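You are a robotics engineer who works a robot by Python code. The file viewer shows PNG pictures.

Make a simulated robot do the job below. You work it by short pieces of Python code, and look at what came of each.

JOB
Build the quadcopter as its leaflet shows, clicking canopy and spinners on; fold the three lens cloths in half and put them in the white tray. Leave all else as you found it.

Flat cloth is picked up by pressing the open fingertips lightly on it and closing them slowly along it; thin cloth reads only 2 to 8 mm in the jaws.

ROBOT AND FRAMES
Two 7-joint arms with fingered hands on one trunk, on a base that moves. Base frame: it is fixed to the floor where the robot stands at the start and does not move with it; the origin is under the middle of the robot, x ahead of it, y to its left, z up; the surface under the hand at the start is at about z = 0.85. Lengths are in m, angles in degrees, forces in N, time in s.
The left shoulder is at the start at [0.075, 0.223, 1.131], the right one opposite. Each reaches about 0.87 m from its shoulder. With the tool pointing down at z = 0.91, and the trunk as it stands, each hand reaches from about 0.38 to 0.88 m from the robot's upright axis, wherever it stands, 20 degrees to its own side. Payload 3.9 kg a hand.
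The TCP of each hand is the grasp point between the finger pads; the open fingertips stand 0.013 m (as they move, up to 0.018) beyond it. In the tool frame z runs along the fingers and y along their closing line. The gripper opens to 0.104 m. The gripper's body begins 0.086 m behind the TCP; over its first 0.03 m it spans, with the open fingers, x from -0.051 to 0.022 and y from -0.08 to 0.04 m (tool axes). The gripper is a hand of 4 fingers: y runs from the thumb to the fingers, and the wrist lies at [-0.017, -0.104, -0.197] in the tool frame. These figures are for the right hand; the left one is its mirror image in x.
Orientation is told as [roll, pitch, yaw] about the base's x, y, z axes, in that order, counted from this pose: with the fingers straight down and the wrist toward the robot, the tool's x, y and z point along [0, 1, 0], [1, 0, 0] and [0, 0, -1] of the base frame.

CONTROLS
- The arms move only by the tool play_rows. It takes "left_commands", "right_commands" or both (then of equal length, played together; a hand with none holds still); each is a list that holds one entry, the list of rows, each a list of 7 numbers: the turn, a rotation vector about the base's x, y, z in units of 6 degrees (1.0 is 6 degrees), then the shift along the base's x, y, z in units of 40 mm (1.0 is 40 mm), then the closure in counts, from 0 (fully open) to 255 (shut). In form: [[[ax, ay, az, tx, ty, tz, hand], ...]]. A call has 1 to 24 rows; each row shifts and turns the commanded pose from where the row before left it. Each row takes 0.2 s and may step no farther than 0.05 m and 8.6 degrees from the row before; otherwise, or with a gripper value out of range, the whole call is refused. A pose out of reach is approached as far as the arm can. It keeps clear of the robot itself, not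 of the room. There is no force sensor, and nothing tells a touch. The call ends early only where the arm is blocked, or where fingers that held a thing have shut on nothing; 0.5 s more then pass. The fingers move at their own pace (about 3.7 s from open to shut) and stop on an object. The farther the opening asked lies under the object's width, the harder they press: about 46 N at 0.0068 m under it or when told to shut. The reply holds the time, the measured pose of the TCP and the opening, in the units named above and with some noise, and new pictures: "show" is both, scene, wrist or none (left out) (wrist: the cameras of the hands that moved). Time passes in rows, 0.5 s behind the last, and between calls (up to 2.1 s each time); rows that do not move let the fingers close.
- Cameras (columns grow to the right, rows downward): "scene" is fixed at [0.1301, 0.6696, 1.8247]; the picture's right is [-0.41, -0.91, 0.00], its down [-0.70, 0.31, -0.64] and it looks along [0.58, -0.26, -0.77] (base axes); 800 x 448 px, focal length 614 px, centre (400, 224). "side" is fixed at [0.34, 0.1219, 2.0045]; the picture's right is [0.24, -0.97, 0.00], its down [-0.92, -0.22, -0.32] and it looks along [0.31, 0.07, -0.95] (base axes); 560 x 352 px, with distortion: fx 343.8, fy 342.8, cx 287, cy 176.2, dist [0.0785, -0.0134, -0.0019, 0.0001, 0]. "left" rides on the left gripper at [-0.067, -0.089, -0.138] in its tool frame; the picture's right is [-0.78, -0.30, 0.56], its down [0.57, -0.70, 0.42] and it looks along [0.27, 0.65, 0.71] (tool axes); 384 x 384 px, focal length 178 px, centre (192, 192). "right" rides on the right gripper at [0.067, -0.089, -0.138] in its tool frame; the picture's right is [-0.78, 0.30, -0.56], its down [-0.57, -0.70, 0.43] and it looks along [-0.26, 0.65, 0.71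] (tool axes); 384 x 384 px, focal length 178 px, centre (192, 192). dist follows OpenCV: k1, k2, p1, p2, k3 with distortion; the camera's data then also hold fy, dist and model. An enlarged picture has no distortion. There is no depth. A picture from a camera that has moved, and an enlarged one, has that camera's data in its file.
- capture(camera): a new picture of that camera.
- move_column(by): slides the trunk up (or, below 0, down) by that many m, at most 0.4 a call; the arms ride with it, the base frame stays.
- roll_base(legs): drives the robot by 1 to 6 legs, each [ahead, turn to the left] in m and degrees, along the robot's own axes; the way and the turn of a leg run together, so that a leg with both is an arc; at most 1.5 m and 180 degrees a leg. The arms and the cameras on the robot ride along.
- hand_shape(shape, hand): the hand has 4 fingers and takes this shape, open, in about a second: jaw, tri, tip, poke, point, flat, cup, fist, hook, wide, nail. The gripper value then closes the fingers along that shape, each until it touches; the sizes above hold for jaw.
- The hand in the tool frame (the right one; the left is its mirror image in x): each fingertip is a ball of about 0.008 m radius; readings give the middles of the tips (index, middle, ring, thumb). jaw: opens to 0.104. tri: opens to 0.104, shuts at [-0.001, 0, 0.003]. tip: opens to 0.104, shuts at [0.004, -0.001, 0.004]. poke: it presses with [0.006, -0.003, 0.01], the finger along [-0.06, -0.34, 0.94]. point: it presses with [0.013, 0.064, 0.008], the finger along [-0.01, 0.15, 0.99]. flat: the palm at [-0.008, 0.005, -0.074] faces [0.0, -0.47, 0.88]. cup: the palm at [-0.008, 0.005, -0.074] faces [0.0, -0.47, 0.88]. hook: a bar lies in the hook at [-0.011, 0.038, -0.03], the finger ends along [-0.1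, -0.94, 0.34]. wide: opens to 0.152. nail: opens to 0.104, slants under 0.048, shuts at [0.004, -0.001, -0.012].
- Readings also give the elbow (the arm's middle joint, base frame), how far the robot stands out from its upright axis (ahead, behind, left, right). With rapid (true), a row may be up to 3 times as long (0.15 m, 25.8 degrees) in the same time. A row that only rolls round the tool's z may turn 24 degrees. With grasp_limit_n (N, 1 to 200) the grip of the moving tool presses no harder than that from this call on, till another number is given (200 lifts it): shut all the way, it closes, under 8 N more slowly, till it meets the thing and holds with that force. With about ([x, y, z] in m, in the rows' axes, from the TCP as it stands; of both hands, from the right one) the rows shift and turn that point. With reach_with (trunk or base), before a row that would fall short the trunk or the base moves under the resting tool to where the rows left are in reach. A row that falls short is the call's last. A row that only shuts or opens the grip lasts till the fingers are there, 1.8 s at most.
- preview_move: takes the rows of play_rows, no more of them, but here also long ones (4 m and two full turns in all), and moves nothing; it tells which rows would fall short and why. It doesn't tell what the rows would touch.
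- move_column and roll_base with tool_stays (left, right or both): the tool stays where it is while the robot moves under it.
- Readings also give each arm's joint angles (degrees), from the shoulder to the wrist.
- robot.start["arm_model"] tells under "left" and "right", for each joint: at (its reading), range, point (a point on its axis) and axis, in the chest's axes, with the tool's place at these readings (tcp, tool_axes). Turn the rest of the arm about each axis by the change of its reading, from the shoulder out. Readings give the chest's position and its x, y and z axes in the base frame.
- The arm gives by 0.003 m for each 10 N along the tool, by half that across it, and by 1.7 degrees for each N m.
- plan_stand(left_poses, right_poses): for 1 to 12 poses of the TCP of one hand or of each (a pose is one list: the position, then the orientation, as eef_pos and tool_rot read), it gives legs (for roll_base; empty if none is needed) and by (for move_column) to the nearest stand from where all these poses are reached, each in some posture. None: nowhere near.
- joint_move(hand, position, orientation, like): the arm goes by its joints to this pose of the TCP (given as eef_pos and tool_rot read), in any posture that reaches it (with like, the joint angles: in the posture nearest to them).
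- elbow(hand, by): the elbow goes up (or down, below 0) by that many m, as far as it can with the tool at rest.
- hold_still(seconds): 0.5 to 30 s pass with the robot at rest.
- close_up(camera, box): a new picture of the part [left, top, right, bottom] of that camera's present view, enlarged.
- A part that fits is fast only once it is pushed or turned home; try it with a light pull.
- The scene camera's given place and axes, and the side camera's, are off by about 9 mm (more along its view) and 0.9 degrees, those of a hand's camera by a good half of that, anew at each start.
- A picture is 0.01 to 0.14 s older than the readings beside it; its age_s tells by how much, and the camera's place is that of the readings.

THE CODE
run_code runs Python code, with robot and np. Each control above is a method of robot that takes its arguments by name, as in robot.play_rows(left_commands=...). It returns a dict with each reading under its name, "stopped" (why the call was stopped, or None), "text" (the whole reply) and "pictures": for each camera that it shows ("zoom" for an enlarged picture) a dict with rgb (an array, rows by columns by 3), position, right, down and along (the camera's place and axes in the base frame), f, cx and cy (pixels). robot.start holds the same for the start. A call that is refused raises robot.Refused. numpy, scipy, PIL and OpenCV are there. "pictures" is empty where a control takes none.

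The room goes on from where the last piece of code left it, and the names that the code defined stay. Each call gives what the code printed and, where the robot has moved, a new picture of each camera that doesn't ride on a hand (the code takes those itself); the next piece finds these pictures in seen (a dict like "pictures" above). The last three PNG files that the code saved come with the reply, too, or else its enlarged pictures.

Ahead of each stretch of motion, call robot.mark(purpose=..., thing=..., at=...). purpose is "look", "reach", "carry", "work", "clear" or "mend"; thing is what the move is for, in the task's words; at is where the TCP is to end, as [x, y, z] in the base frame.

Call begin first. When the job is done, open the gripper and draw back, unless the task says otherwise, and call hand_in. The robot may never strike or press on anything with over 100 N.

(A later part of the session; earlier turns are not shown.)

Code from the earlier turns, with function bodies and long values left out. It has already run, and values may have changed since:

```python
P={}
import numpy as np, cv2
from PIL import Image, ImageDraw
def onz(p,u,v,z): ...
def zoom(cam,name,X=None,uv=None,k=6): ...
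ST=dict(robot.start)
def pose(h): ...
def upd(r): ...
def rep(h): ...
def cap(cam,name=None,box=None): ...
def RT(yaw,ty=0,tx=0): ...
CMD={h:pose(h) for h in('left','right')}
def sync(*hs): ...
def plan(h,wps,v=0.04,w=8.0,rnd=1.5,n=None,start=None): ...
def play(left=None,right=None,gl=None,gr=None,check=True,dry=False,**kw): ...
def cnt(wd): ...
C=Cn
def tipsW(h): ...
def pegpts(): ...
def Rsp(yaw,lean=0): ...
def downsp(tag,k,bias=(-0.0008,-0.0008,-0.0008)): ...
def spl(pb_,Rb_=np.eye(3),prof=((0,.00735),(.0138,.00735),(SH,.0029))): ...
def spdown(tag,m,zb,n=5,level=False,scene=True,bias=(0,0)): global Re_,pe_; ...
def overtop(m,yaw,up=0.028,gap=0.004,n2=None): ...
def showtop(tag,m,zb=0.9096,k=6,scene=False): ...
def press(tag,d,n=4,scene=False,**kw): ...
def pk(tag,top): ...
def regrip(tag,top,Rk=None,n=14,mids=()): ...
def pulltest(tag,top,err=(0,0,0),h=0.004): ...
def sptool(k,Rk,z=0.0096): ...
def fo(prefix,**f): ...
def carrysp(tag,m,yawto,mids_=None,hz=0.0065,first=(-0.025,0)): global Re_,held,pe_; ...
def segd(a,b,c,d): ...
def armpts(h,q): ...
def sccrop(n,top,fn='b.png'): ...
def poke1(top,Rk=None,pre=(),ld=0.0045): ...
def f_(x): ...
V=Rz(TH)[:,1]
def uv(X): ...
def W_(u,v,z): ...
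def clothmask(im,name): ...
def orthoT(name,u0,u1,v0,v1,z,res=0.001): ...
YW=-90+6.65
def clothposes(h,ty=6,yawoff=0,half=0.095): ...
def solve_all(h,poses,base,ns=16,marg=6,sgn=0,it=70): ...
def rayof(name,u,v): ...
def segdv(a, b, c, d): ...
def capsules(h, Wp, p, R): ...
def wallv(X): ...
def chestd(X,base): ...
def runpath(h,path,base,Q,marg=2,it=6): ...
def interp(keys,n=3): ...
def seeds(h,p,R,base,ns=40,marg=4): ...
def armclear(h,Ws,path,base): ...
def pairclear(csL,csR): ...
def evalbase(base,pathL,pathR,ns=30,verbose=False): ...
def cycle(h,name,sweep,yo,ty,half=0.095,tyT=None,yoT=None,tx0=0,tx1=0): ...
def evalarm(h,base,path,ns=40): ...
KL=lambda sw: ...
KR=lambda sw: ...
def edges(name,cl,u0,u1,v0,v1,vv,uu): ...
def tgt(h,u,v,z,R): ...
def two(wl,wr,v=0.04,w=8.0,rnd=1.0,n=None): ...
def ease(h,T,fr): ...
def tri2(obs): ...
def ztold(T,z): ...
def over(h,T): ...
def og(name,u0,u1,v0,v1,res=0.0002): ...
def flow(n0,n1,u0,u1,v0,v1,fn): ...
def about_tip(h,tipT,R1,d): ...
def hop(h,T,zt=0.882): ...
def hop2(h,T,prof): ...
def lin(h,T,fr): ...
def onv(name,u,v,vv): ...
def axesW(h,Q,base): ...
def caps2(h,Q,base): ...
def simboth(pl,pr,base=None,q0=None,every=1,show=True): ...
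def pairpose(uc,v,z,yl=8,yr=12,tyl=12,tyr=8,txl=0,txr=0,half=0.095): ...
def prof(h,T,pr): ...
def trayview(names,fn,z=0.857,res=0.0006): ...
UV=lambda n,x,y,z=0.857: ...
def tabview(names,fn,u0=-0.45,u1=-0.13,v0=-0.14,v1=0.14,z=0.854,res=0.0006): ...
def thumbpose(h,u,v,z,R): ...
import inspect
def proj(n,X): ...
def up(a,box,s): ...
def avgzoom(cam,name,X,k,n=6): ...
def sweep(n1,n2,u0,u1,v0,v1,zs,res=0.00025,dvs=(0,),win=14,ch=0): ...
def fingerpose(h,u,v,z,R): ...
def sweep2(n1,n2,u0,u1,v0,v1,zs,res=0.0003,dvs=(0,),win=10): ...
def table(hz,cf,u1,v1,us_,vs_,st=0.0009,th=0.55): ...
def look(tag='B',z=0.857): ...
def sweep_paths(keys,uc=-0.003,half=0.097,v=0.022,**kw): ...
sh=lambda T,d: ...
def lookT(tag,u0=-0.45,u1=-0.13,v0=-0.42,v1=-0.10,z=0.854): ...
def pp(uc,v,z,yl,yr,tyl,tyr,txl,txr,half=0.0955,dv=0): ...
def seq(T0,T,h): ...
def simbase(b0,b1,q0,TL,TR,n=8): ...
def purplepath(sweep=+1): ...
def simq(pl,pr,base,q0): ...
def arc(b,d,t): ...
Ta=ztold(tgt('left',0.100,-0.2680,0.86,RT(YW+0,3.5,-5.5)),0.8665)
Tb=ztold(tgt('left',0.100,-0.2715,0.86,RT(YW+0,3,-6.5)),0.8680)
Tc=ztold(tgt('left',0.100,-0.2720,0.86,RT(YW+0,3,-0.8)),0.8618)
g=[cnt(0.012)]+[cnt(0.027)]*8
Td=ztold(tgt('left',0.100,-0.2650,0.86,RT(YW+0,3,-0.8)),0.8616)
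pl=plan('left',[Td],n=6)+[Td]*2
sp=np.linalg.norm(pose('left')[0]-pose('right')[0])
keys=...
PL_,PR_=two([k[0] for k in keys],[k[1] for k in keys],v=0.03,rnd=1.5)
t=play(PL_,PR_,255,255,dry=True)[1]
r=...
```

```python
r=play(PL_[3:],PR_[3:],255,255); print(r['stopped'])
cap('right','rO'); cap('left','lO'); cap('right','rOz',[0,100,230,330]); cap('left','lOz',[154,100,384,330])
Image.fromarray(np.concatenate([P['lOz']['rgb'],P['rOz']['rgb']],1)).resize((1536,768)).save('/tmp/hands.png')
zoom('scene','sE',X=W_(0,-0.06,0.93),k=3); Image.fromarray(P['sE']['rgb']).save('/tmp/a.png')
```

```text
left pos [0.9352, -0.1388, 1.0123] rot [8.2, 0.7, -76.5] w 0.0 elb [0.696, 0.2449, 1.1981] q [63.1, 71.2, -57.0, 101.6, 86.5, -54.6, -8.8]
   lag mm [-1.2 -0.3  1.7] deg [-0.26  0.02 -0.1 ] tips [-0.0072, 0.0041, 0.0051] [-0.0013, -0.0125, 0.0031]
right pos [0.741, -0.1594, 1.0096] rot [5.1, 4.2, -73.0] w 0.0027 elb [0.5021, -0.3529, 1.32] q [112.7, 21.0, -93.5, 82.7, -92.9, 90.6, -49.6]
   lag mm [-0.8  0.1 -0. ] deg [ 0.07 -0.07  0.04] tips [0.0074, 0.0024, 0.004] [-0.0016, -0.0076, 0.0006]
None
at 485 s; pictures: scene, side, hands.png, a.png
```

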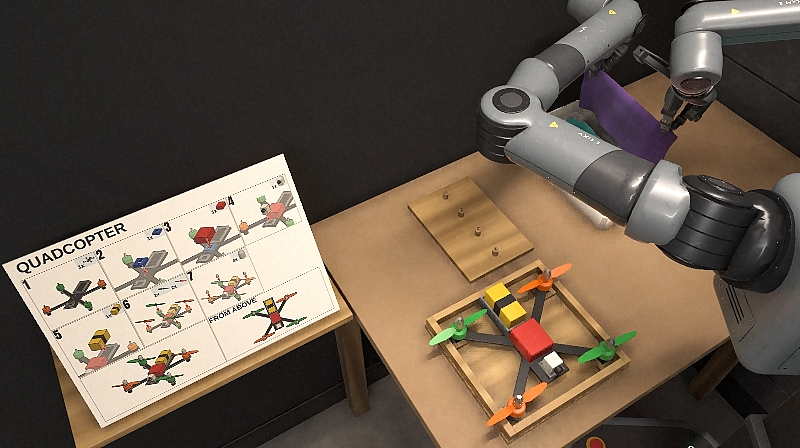

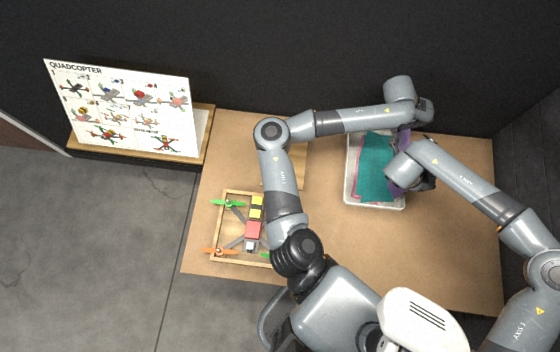

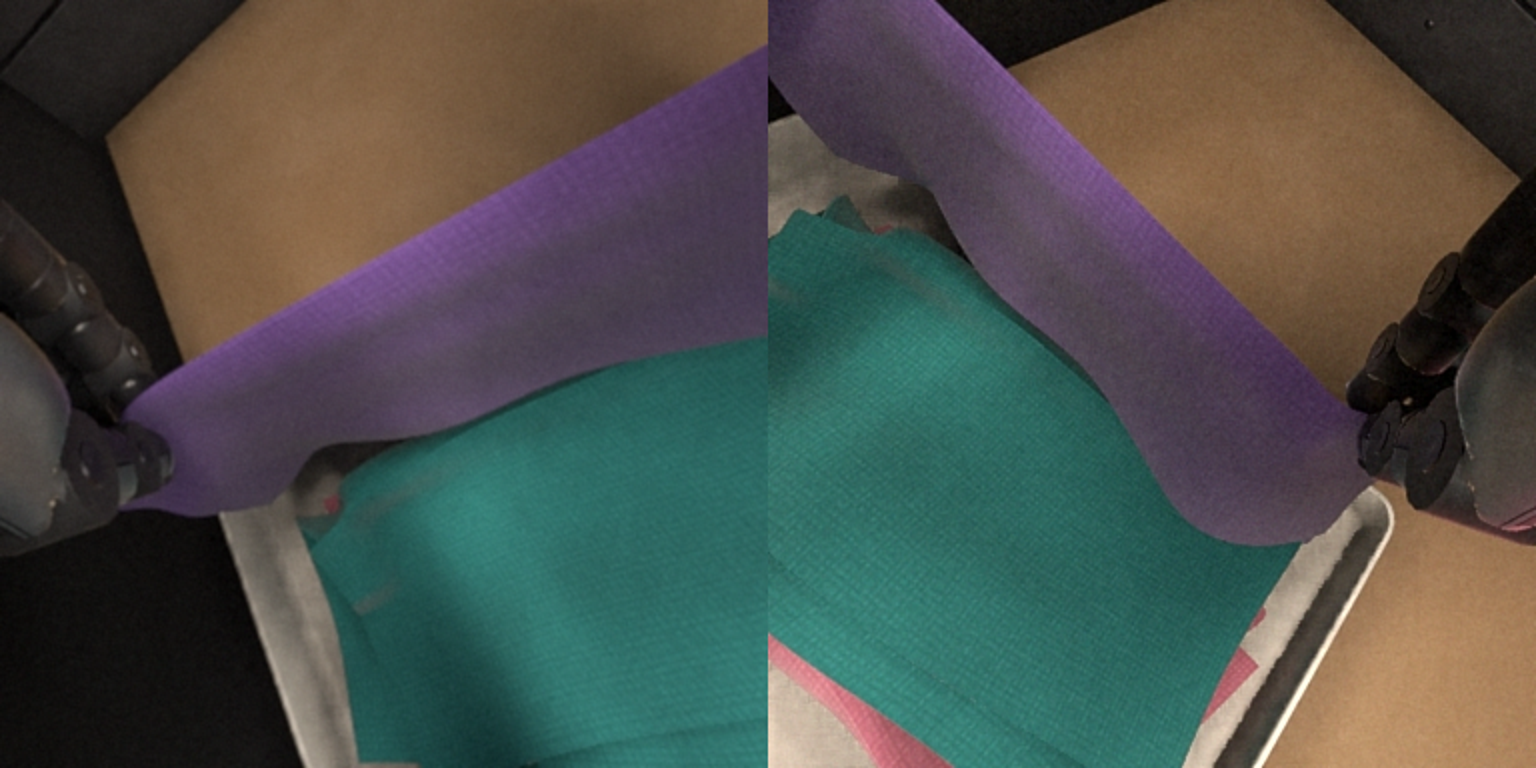

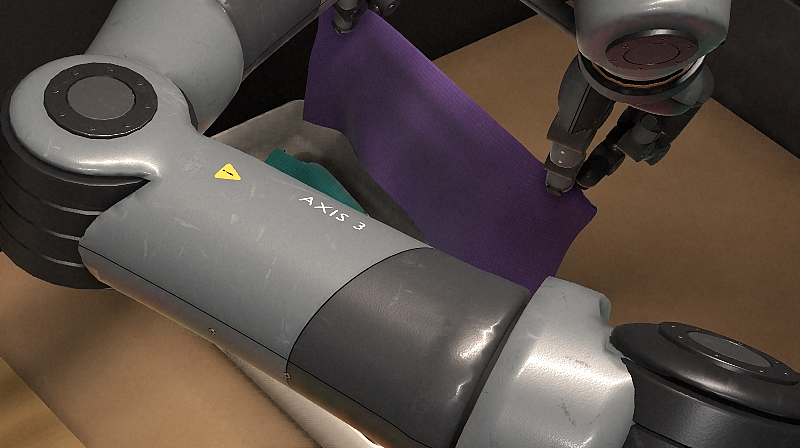

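```python
keys=[pp(0.0,-0.067,0.988,6,10,9,5,2,4,half=0.096),pp(0.0,-0.049,0.966,6,10,9,5,3,5,half=0.096),pp(0.0,-0.009,0.931,6,10,9,5,5,8,half=0.096),pp(0.0,0.029,0.905,6,10,9,5,7,10,half=0.096),pp(0.0,0.051,0.897,6,10,9,5,8,11,half=0.096)]
pl,pr=two([k[0] for k in keys],[k[1] for k in keys],v=0.02,rnd=1.0)
print(len(pl)); simboth(pl,pr,every=3); t=play(pl,pr,255,255,dry=True)[1]; print(t[:200])
if t.startswith('every'):
    robot.mark(purpose='carry',thing='purple lens cloth',at=[float(x) for x in pr[-1][0]])
    r=play(pl,pr,255,255); print(r['stopped']); look('X',z=0.875)
```

```text
10
0 L [ 0.098 -0.068  1.002] [ 62  71 -58 102  86 -54  -9] True w 0.032 | R [112  20 -94  82 -93  90 -49] True w 0.116 | pair 0.027
3 L [ 0.095 -0.034  0.956] [ 57  74 -59 104  85 -50 -11] True w 0.035 | R [109  13 -95  79 -94  88 -45] True w 0.137 | pair 0.025
6 L [0.095 0.011 0.92 ] [ 52  79 -60 106  85 -47 -15] True w 0.035 | R [106   6 -95  73 -95  86 -43] True w 0.166 | pair 0.024
9 L [0.095 0.053 0.898] [ 49  83 -61 108  87 -45 -18] True w 0.035 | R [104  -2 -95  67 -94  85 -42] True w 0.196 | pair 0.024
min pair 0.024 wallL 0.032 wallR 0.116 ok True True
every row is in reach
left fingertips at the last pose, as now bent (base frame): [[0.912, -0.022, 0.893], [0.929, -0.014, 0.896], [0.938, -0.017, 0.967], [0.914, -0.004, 0.898]]
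right fingertips at t
left pos [0.9169, -0.016, 0.8995] rot [8.2, 6.9, -76.8] w 0.0 elb [0.6538, 0.308, 1.197] q [49.3, 83.9, -61.5, 108.4, 87.7, -44.3, -18.1]
   lag mm [-0.8  0.7  1.4] deg [-0.37  0.07  0.26] tips [-0.0072, 0.0041, 0.0051] [-0.0013, -0.0125, 0.0031]
right pos [0.7253, -0.039, 0.8964] rot [5.0, 10.9, -73.2] w 0.0027 elb [0.5319, -0.2669, 1.2421] q [104.8, -1.5, -95.4, 67.3, -93.7, 84.4, -41.6]
   lag mm [-0.7 -0.7  0.3] deg [-0.12 -0.15 -0.17] tips [0.0074, 0.0024, 0.004] [-0.0016, -0.0076, 0.0006]
None
at 488 s; pictures: scene, side, hands.png, tv.png
```

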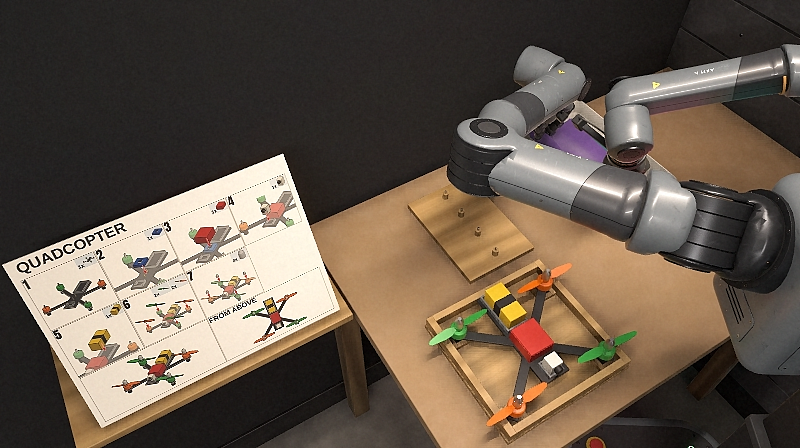

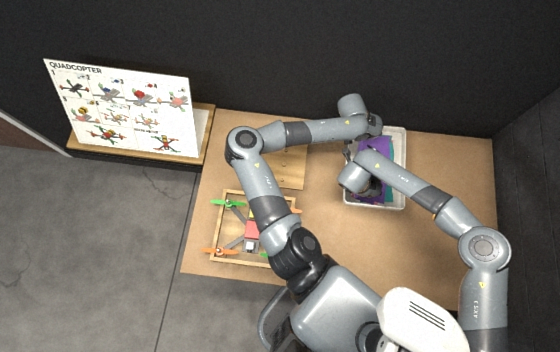

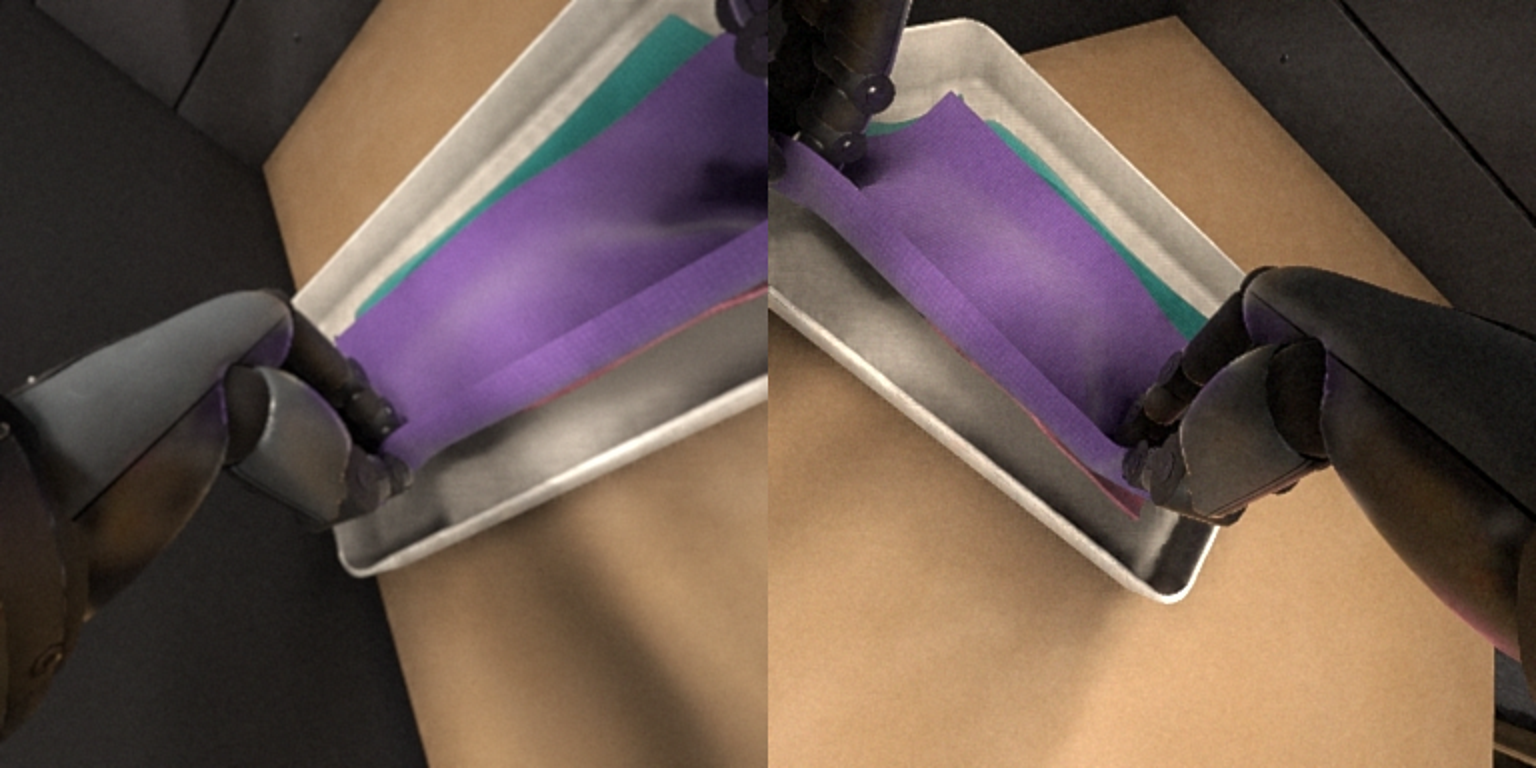

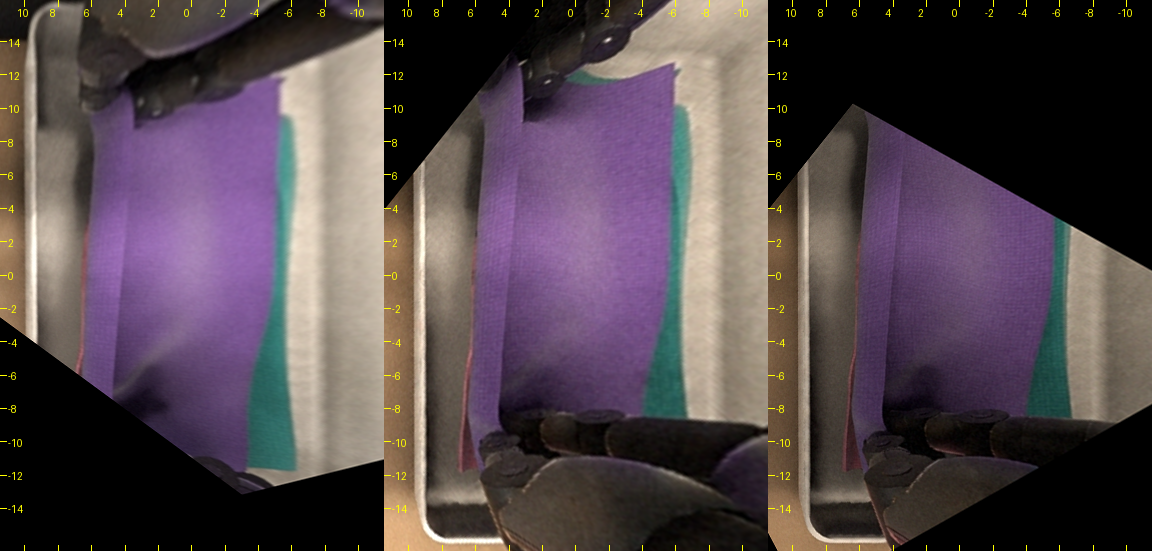

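```python
L0,R0_=CMD['left'],CMD['right']
TL=tgt('left',0.06,0.03,0.985,RT(YW+6,8,5)); TR=tgt('right',-0.135,0.025,0.985,RT(YW+10,5,9))
def seq(T0,T,h):
    a=[T0,sh(T0,0.001*V),sh(T0,0.004*V),sh(T0,0.009*V+[0,0,0.002]),sh(T0,0.015*V+[0,0,0.009]),sh(T0,0.018*V+[0,0,0.024]),sh(T0,0.014*V+[0,0,0.042])]
    return a+plan(h,[T],v=0.022,start=a[-1])
pl=seq(L0,TL,'left'); pr=seq(R0_,TR,'right'); n=max(len(pl),len(pr)); pl+=[pl[-1]]*(n-len(pl)); pr+=[pr[-1]]*(n-len(pr))
simboth(pl,pr,every=3)
g=[cnt(0.026)]*6+[0]*(n-6)
t=play(pl,pr,g,g,dry=True)[1]; print(t[:300])
if t.startswith('every'):
    robot.mark(purpose='clear',thing='purple lens cloth',at=[float(x) for x in TR[0]])
    r=play(pl,pr,g,g); print(r['stopped']); look('Y',z=0.875)
```

```text
0 L [0.095 0.053 0.898] [ 49  83 -62 108  87 -45 -18] True w 0.035 | R [105  -2 -95  67 -94  84 -42] True w 0.197 | pair 0.024
3 L [0.095 0.062 0.9  ] [ 49  85 -61 109  89 -44 -20] True w 0.035 | R [105  -3 -95  66 -93  85 -42] True w 0.204 | pair 0.024
6 L [0.095 0.067 0.94 ] [ 51  88 -59 110  93 -48 -20] True w 0.035 | R [108  -1 -92  67 -91  88 -43] True w 0.202 | pair 0.024
9 L [0.072 0.045 0.97 ] [ 53  90 -57 116  93 -49 -15] True w 0.058 | R [111   7 -90  78 -91  90 -40] True w 0.171 | pair 0.028
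11 L [0.059 0.032 0.987] [ 54  91 -56 118  93 -49 -12] True w 0.071 | R [112  11 -90  84 -90  91 -39] True w 0.154 | pair 0.030
min pair 0.024 wallL 0.035 wallR 0.154 ok True True
every row is in reach
left fingertips at the last pose, as now bent (base frame): [[0.879, -0.047, 0.982], [0.895, -0.039, 0.985], [0.905, -0.038, 1.056], [0.88, -0.03, 0.986]]
right fingertips at the last pose, as now bent (base frame): [[0.697, -0.07, 0.98], [0.681, -0.08, 0.982], [0.657, -0.084, 
left pos [0.8841, -0.0418, 0.9873] rot [7.5, 4.4, -76.6] w 0.0953 elb [0.64, 0.3209, 1.2307] q [53.3, 90.5, -54.9, 118.2, 92.6, -49.5, -11.3]
   lag mm [0.2 0.2 0.7] deg [0.09 0.07 0.19] tips [-0.0118, 0.0556, 0.0039] [-0.0002, -0.0601, 0.001]
right pos [0.6902, -0.0691, 0.9847] rot [5.0, 9.3, -73.0] w 0.0975 elb [0.5199, -0.3181, 1.29] q [109.0, 11.6, -86.9, 84.1, -93.1, 94.0, -38.7]
   lag mm [ 0.7 -0.5  0.4] deg [ 0.22 -0.04  0.05] tips [0.0121, 0.0592, 0.0023] [-0.0012, -0.06, 0.0007]
None
at 492 s; pictures: scene, side, hands.png, tv.png
```

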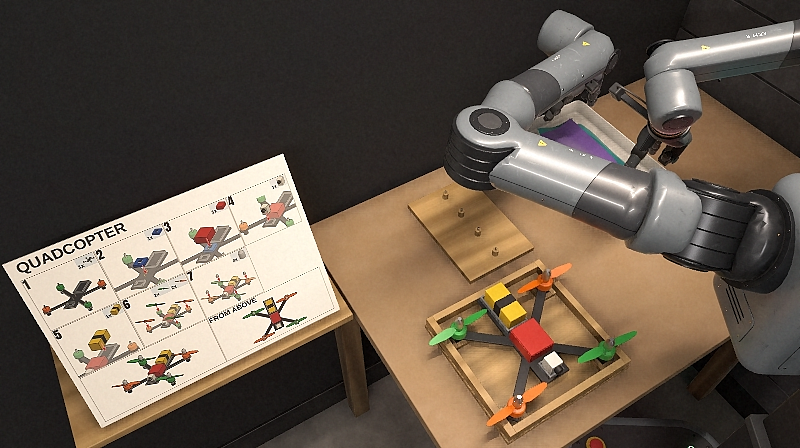

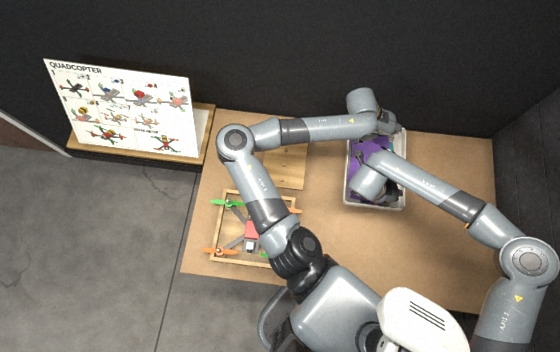

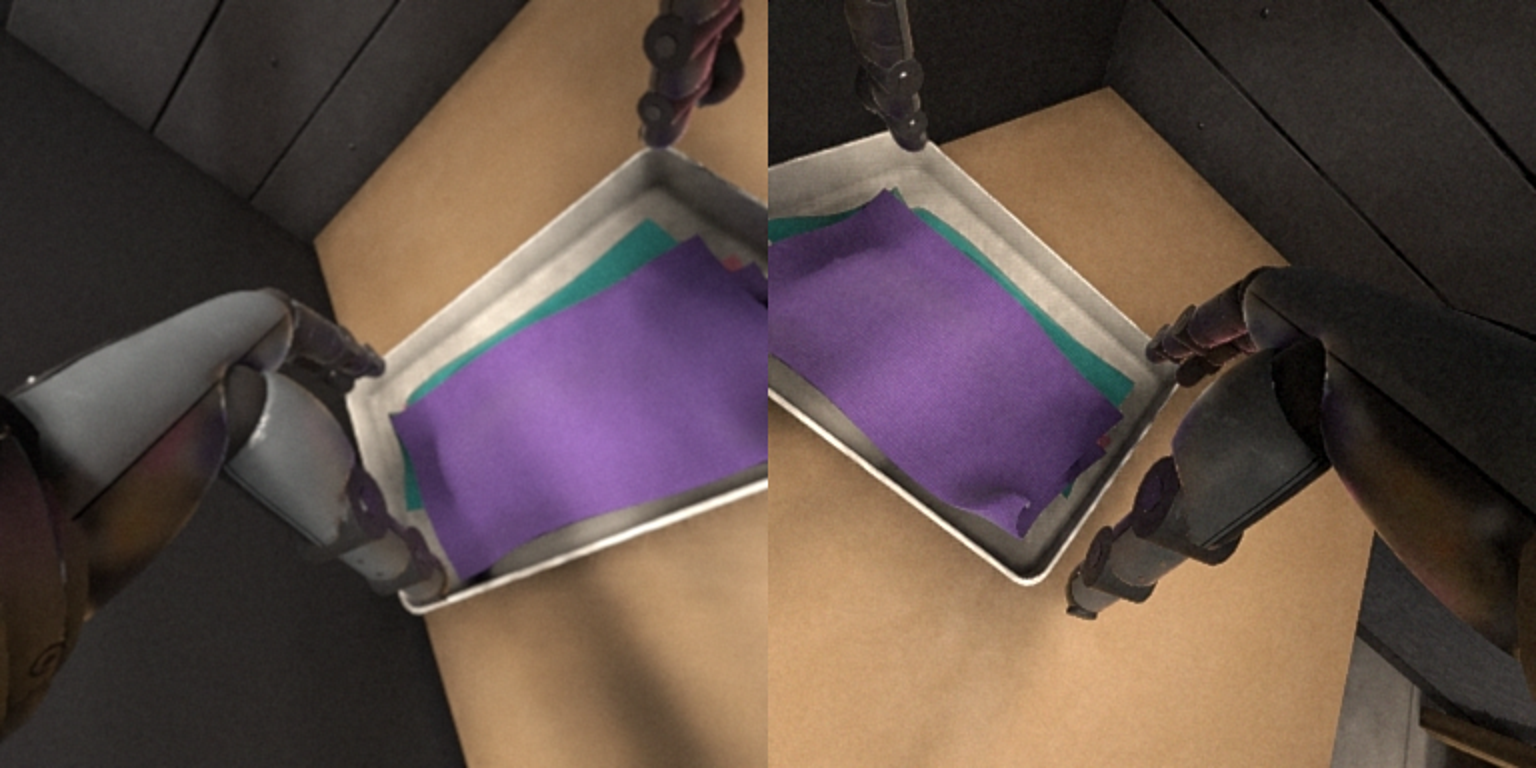

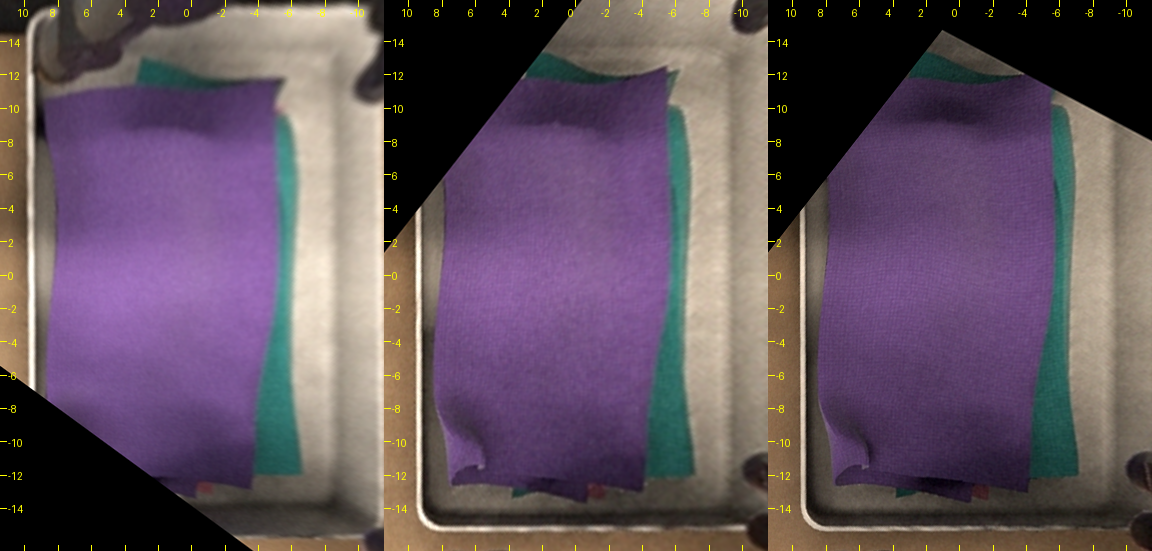

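```python
avgzoom('right','rYn',W_(-0.125,0.015,0.872),3.6,n=3); avgzoom('left','lYn',W_(-0.115,-0.02,0.872),4,n=3)
avgzoom('left','lYf',W_(0.115,0.01,0.872),3.2,n=3); avgzoom('right','rYf',W_(0.11,-0.03,0.872),4,n=3)
a=np.concatenate([np.concatenate([P['lYn']['rgb'],P['rYn']['rgb']],1),np.concatenate([P['lYf']['rgb'],P['rYf']['rgb']],1)],0)
Image.fromarray(np.clip(255*(a/255.)**0.75,0,255).astype('uint8')).resize((1536,1536),Image.BICUBIC).save('/tmp/a.png')
avgzoom('side','dY',W_(0,0,0.872),5,n=2); Image.fromarray(P['dY']['rgb']).resize((1120,704),Image.BICUBIC).save('/tmp/b.png')
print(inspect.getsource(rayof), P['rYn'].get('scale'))
```

```text
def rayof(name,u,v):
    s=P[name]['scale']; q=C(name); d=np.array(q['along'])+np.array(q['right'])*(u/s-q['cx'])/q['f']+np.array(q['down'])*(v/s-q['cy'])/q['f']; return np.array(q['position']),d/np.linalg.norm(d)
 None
at 503 s; pictures: a.png, b.png
```

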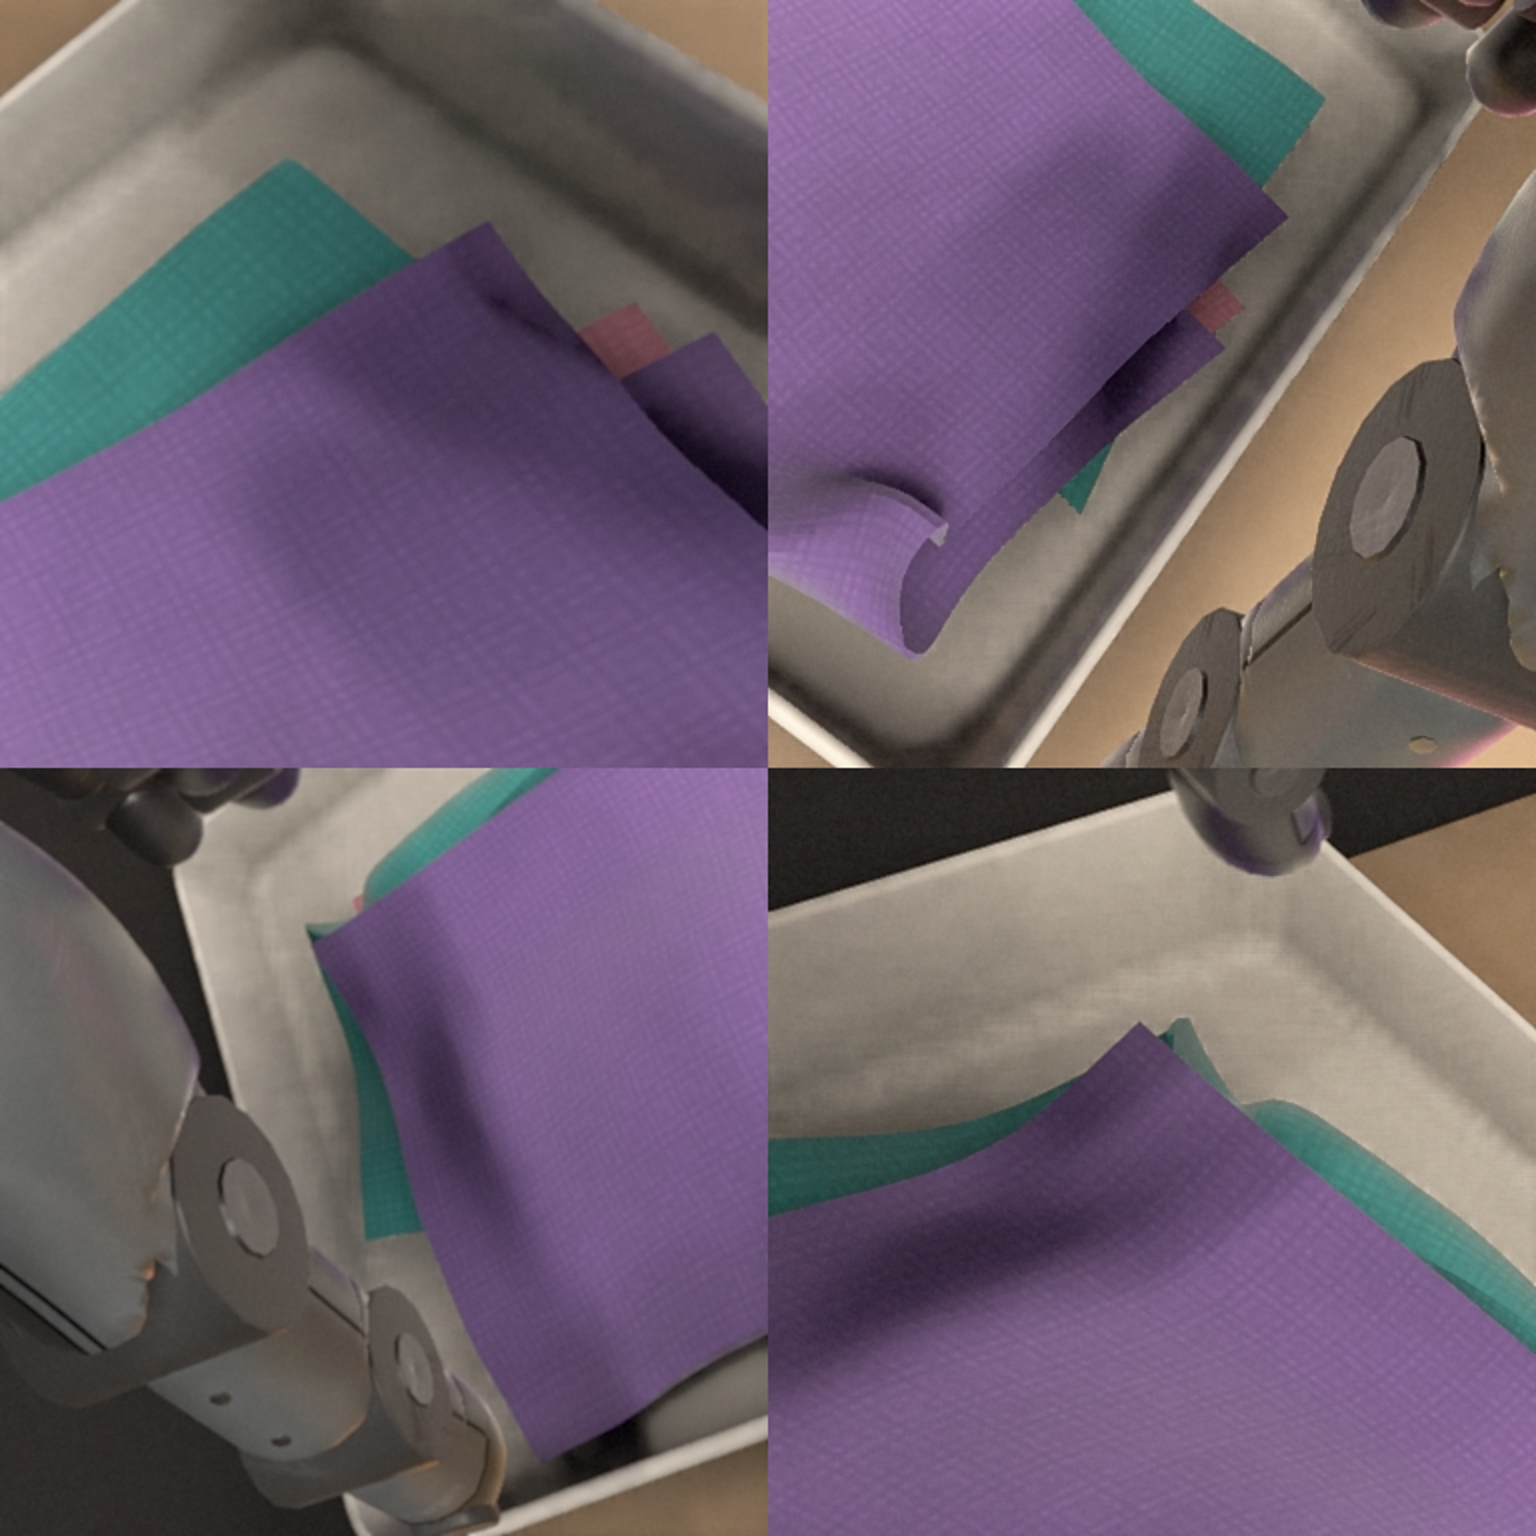

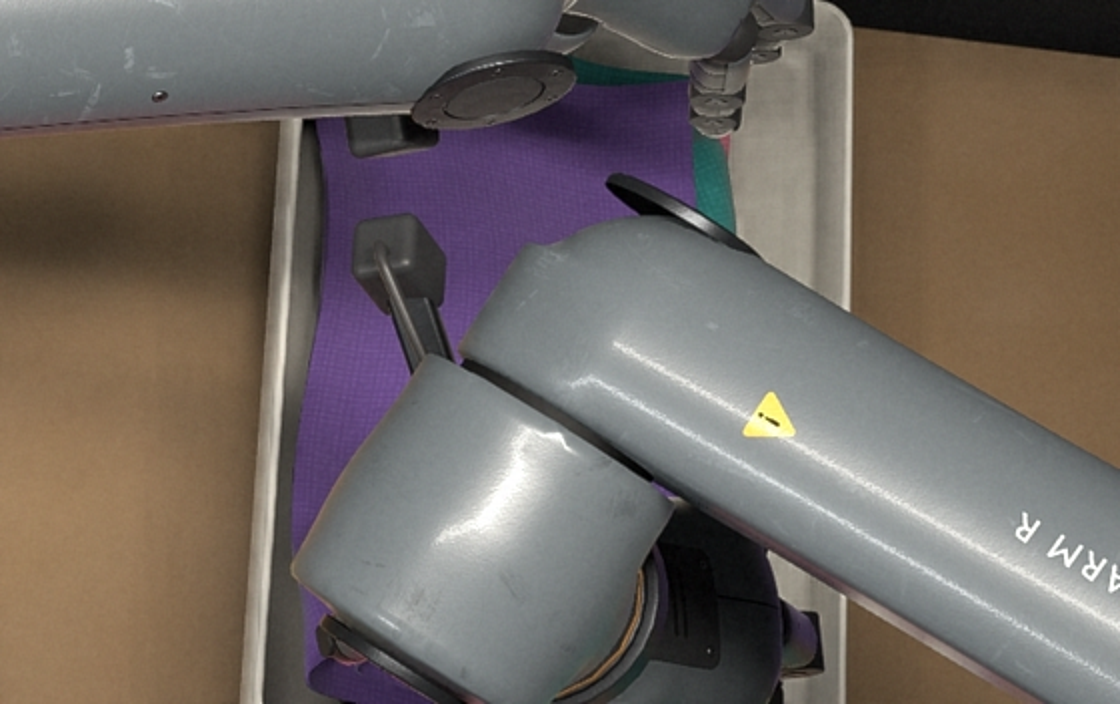

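```python
for n in ('lYn','rYn','lYf','rYf'): P[n]['scale']=2.0
for nm,obs in (('near top',[('lYn',490,222),('rYn',520,216)]),('near bottom',[('lYn',715,333),('rYn',456,349)]),('far top',[('lYf',312,176),('rYf',372,253)]),('pink near bottom',[('lYn',637,302),('rYn',477,308)]),('teal near fold',[('lYn',288,159),('rYn',558,99)])):
    X,e=tri2(obs); print(nm,uv(X)[0].round(4),X[2].round(4),np.round(e,4))
for z in (0.865,0.875,0.885):
    print(z,'far fold end',uv(onz(C('lYf'),545/2,(1460-768)/2,z))[0].round(4),'near fold end',uv(onz(C('rYn'),(915-768)/2,658/2,z))[0].round(4))
```

```text
near top [-0.1311 -0.0407] 0.8696 [0.0022 0.0022]
near bottom [-0.1389 -0.0089] 0.8628 [0.0017 0.0017]
far top [ 0.107  -0.0406] 0.8959 [0.0023 0.0023]
pink near bottom [-0.1374 -0.0205] 0.8604 [0.0019 0.0019]
teal near fold [-0.1206 -0.0701] 0.8724 [0.0023 0.0023]
0.865 far fold end [0.11   0.0883] near fold end [-0.1266  0.0749]
0.875 far fold end [0.1045 0.0888] near fold end [-0.1255  0.0755]
0.885 far fold end [0.0989 0.0893] near fold end [-0.1245  0.0762]
at 503 s; pictures: none, as the robot has not moved
```

```python
TL=tgt('left',-0.055,-0.04,1.07,RT(YW+6,8,3)); TR=tgt('right',-0.255,-0.045,1.07,RT(YW+10,5,6))
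pr_=[(0.04,0.1),(0.16,0.33),(0.38,0.6),(0.64,0.82),(0.86,0.95),(1,1)]
pl=prof('left',TL,pr_); pr=prof('right',TR,pr_)
simboth(pl,pr,every=2); t=play(pl,pr,0,0,dry=True)[1]; print(t[:200])
```

```text
0 L [0.054 0.029 0.995] [ 54  91 -54 119  93 -50 -11] True w 0.075 | R [110  13 -86  85 -93  95 -38] True w 0.144 | pair 0.030
2 L [0.015 0.005 1.037] [ 58  92 -52 126  92 -54  -2] True w 0.115 | R [112  22 -83  97 -90  99 -36] True w 0.111 | pair 0.032
4 L [-0.041 -0.028  1.067] [ 62  90 -50 133  89 -57  10] True w 0.170 | R [113  33 -80 112 -86 102 -32] True w 0.072 | pair 0.034
5 L [-0.057 -0.038  1.071] [ 63  88 -50 135  87 -58  14] True w 0.186 | R [113  36 -80 116 -86 103 -31] True w 0.061 | pair 0.035
min pair 0.030 wallL 0.075 wallR 0.061 ok True True
every row is in reach
left fingertips at the last pose, as now bent (base frame): [[0.779, -0.183, 1.065], [0.802, -0.181, 1.067], [0.798, -0.116, 1.129], [0.764, -0.067, 1.073]]
right fingertips at t
at 506 s; pictures: scene, side
```

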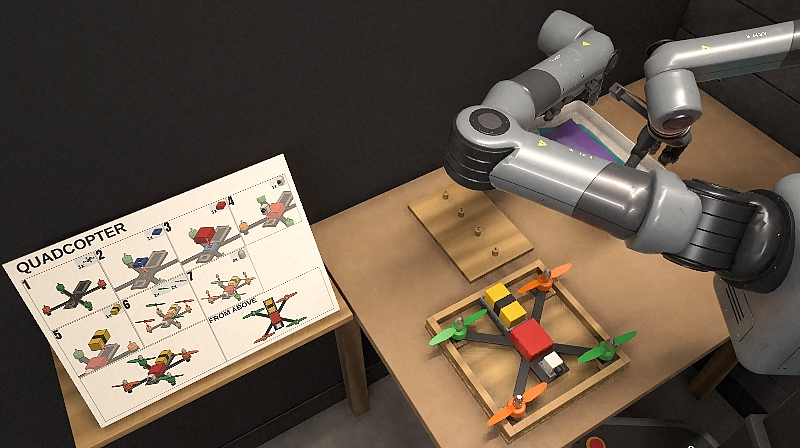

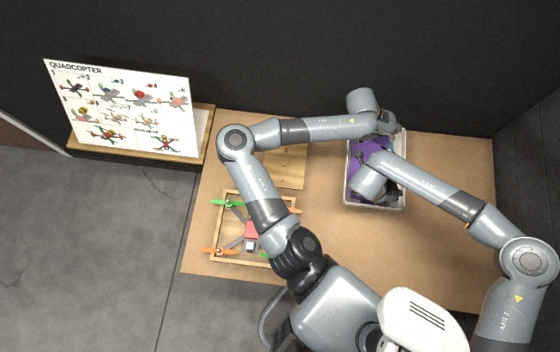

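```python
p=np.array(ST['right_eef_pos']); hd=np.radians(ST['robot x, y, heading'][2])
robot.mark(purpose='clear',thing='lens cloths and white tray',at=[float(p[0]-0.24*np.cos(hd)),float(p[1]-0.24*np.sin(hd)),float(p[2]+0.11)])
r=upd(robot.move_column(by=0.11)); print(r['stopped'])
r=upd(robot.roll_base(legs=[[-0.24,0]])); print(r['stopped'],r['robot x, y, heading']); sync(); rep('left'); rep('right')
zoom('scene','fT',X=W_(0,0,0.87),k=4); zoom('side','fD',X=W_(0,0,0.87),k=4)
Image.fromarray(np.concatenate([P['fT']['rgb'],np.array(Image.fromarray(P['fD']['rgb']).resize((713,448)))],1)).save('/tmp/a.png')
cap('scene','fQ',[410,250,650,448]); cap('scene','fL',[0,145,345,435])
Image.fromarray(P['fQ']['rgb']).resize((int(P['fQ']['rgb'].shape[1]*1.6),int(P['fQ']['rgb'].shape[0]*1.6)),Image.BICUBIC).save('/tmp/b.png')
Image.fromarray(P['fL']['rgb']).resize((int(P['fL']['rgb'].shape[1]*2),int(P['fL']['rgb'].shape[0]*2)),Image.BICUBIC).save('/tmp/c.png')
```

```text
None
None [0.042, 0.066, -26.4]
left pos [0.6655, 0.066, 1.099] rot [7.5, 4.2, -76.7] w 0.0953 elb [0.424, 0.4281, 1.344] q [55.4, 91.1, -57.1, 118.3, 93.4, -48.9, -11.4]
right pos [0.4713, 0.0387, 1.0951] rot [5.1, 9.2, -73.1] w 0.0975 elb [0.3031, -0.2102, 1.3999] q [109.2, 11.7, -87.0, 84.1, -92.9, 93.9, -38.7]
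at 513 s; pictures: scene, side, a.png, b.png, c.png
```

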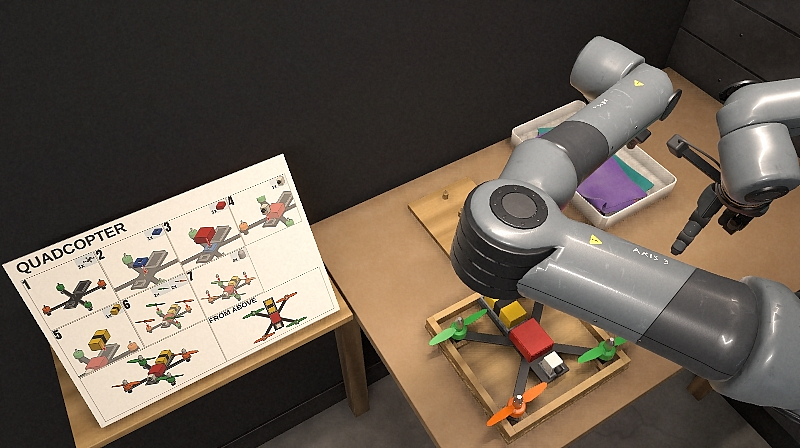

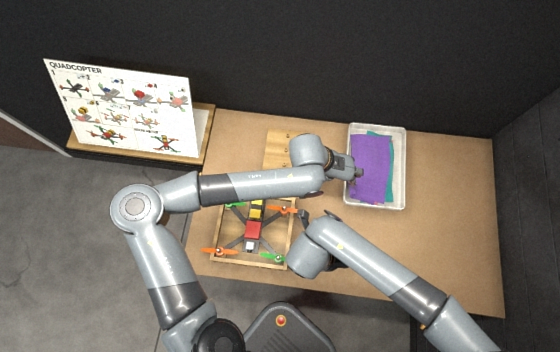

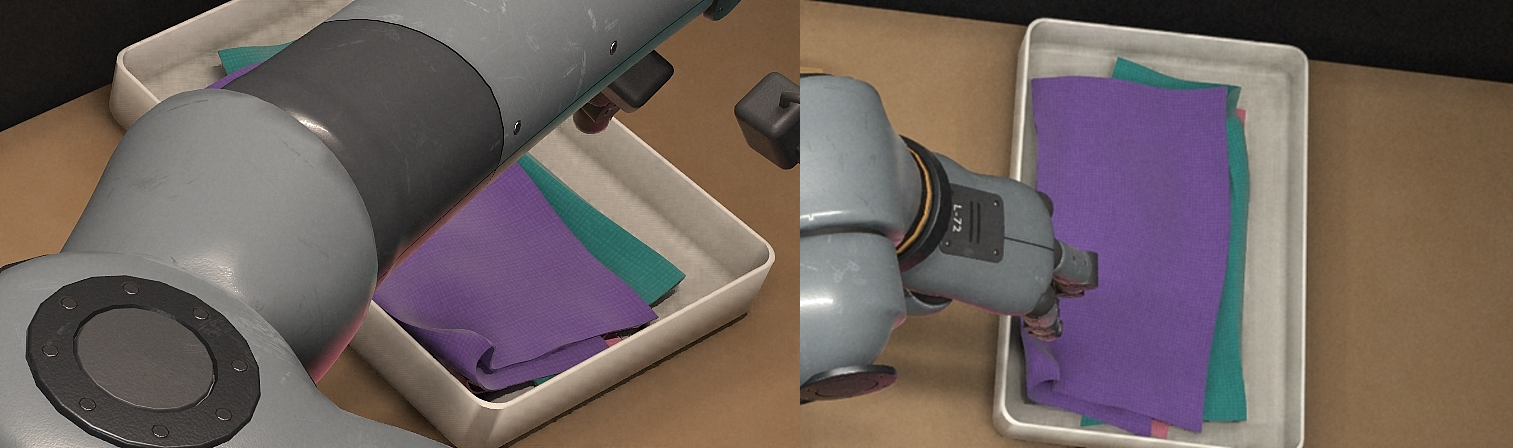

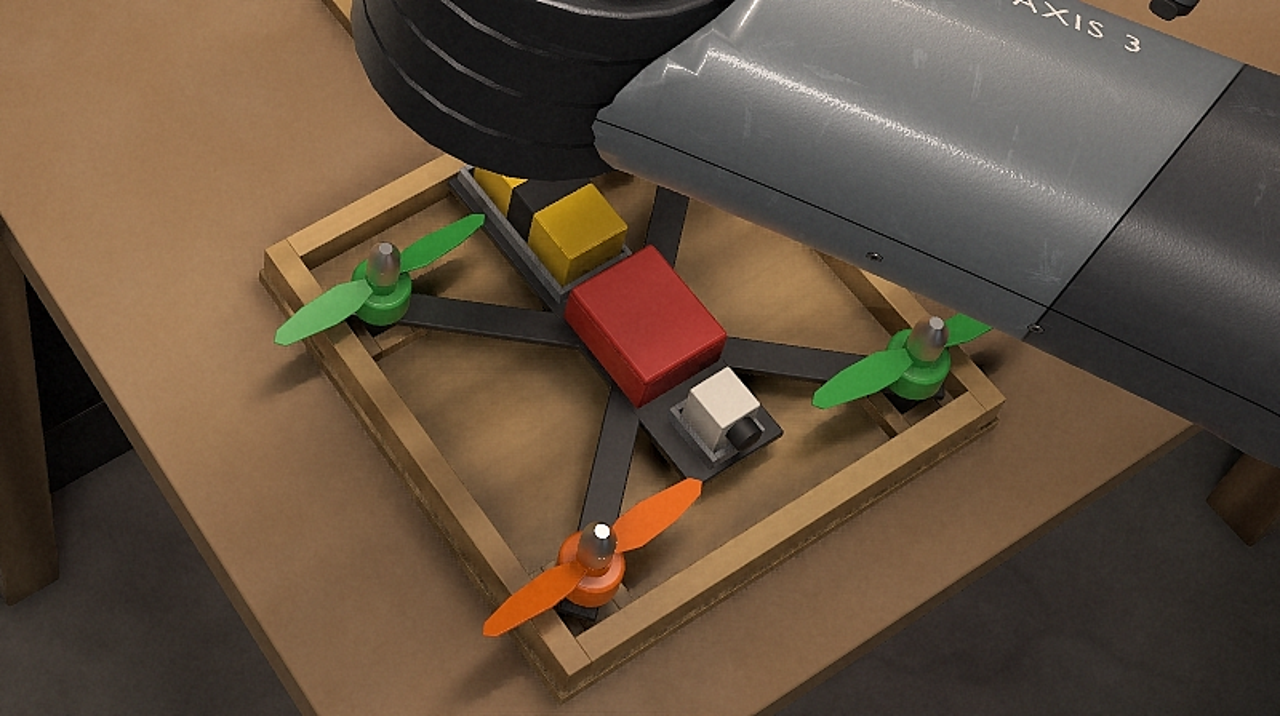

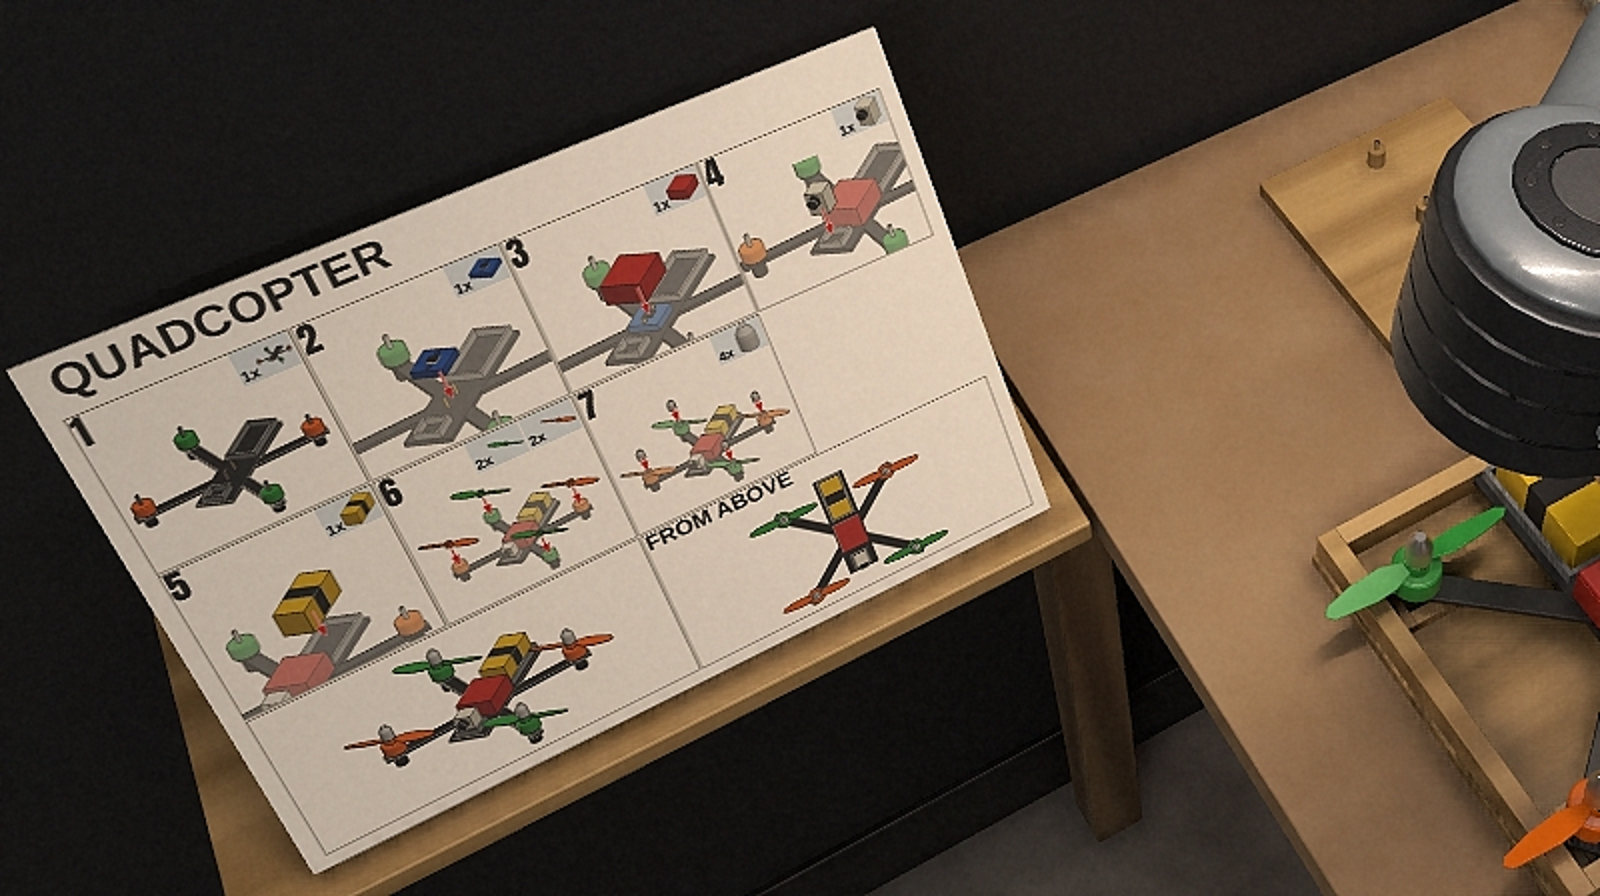

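Request:
hand_in()

```text
Handed in.
```

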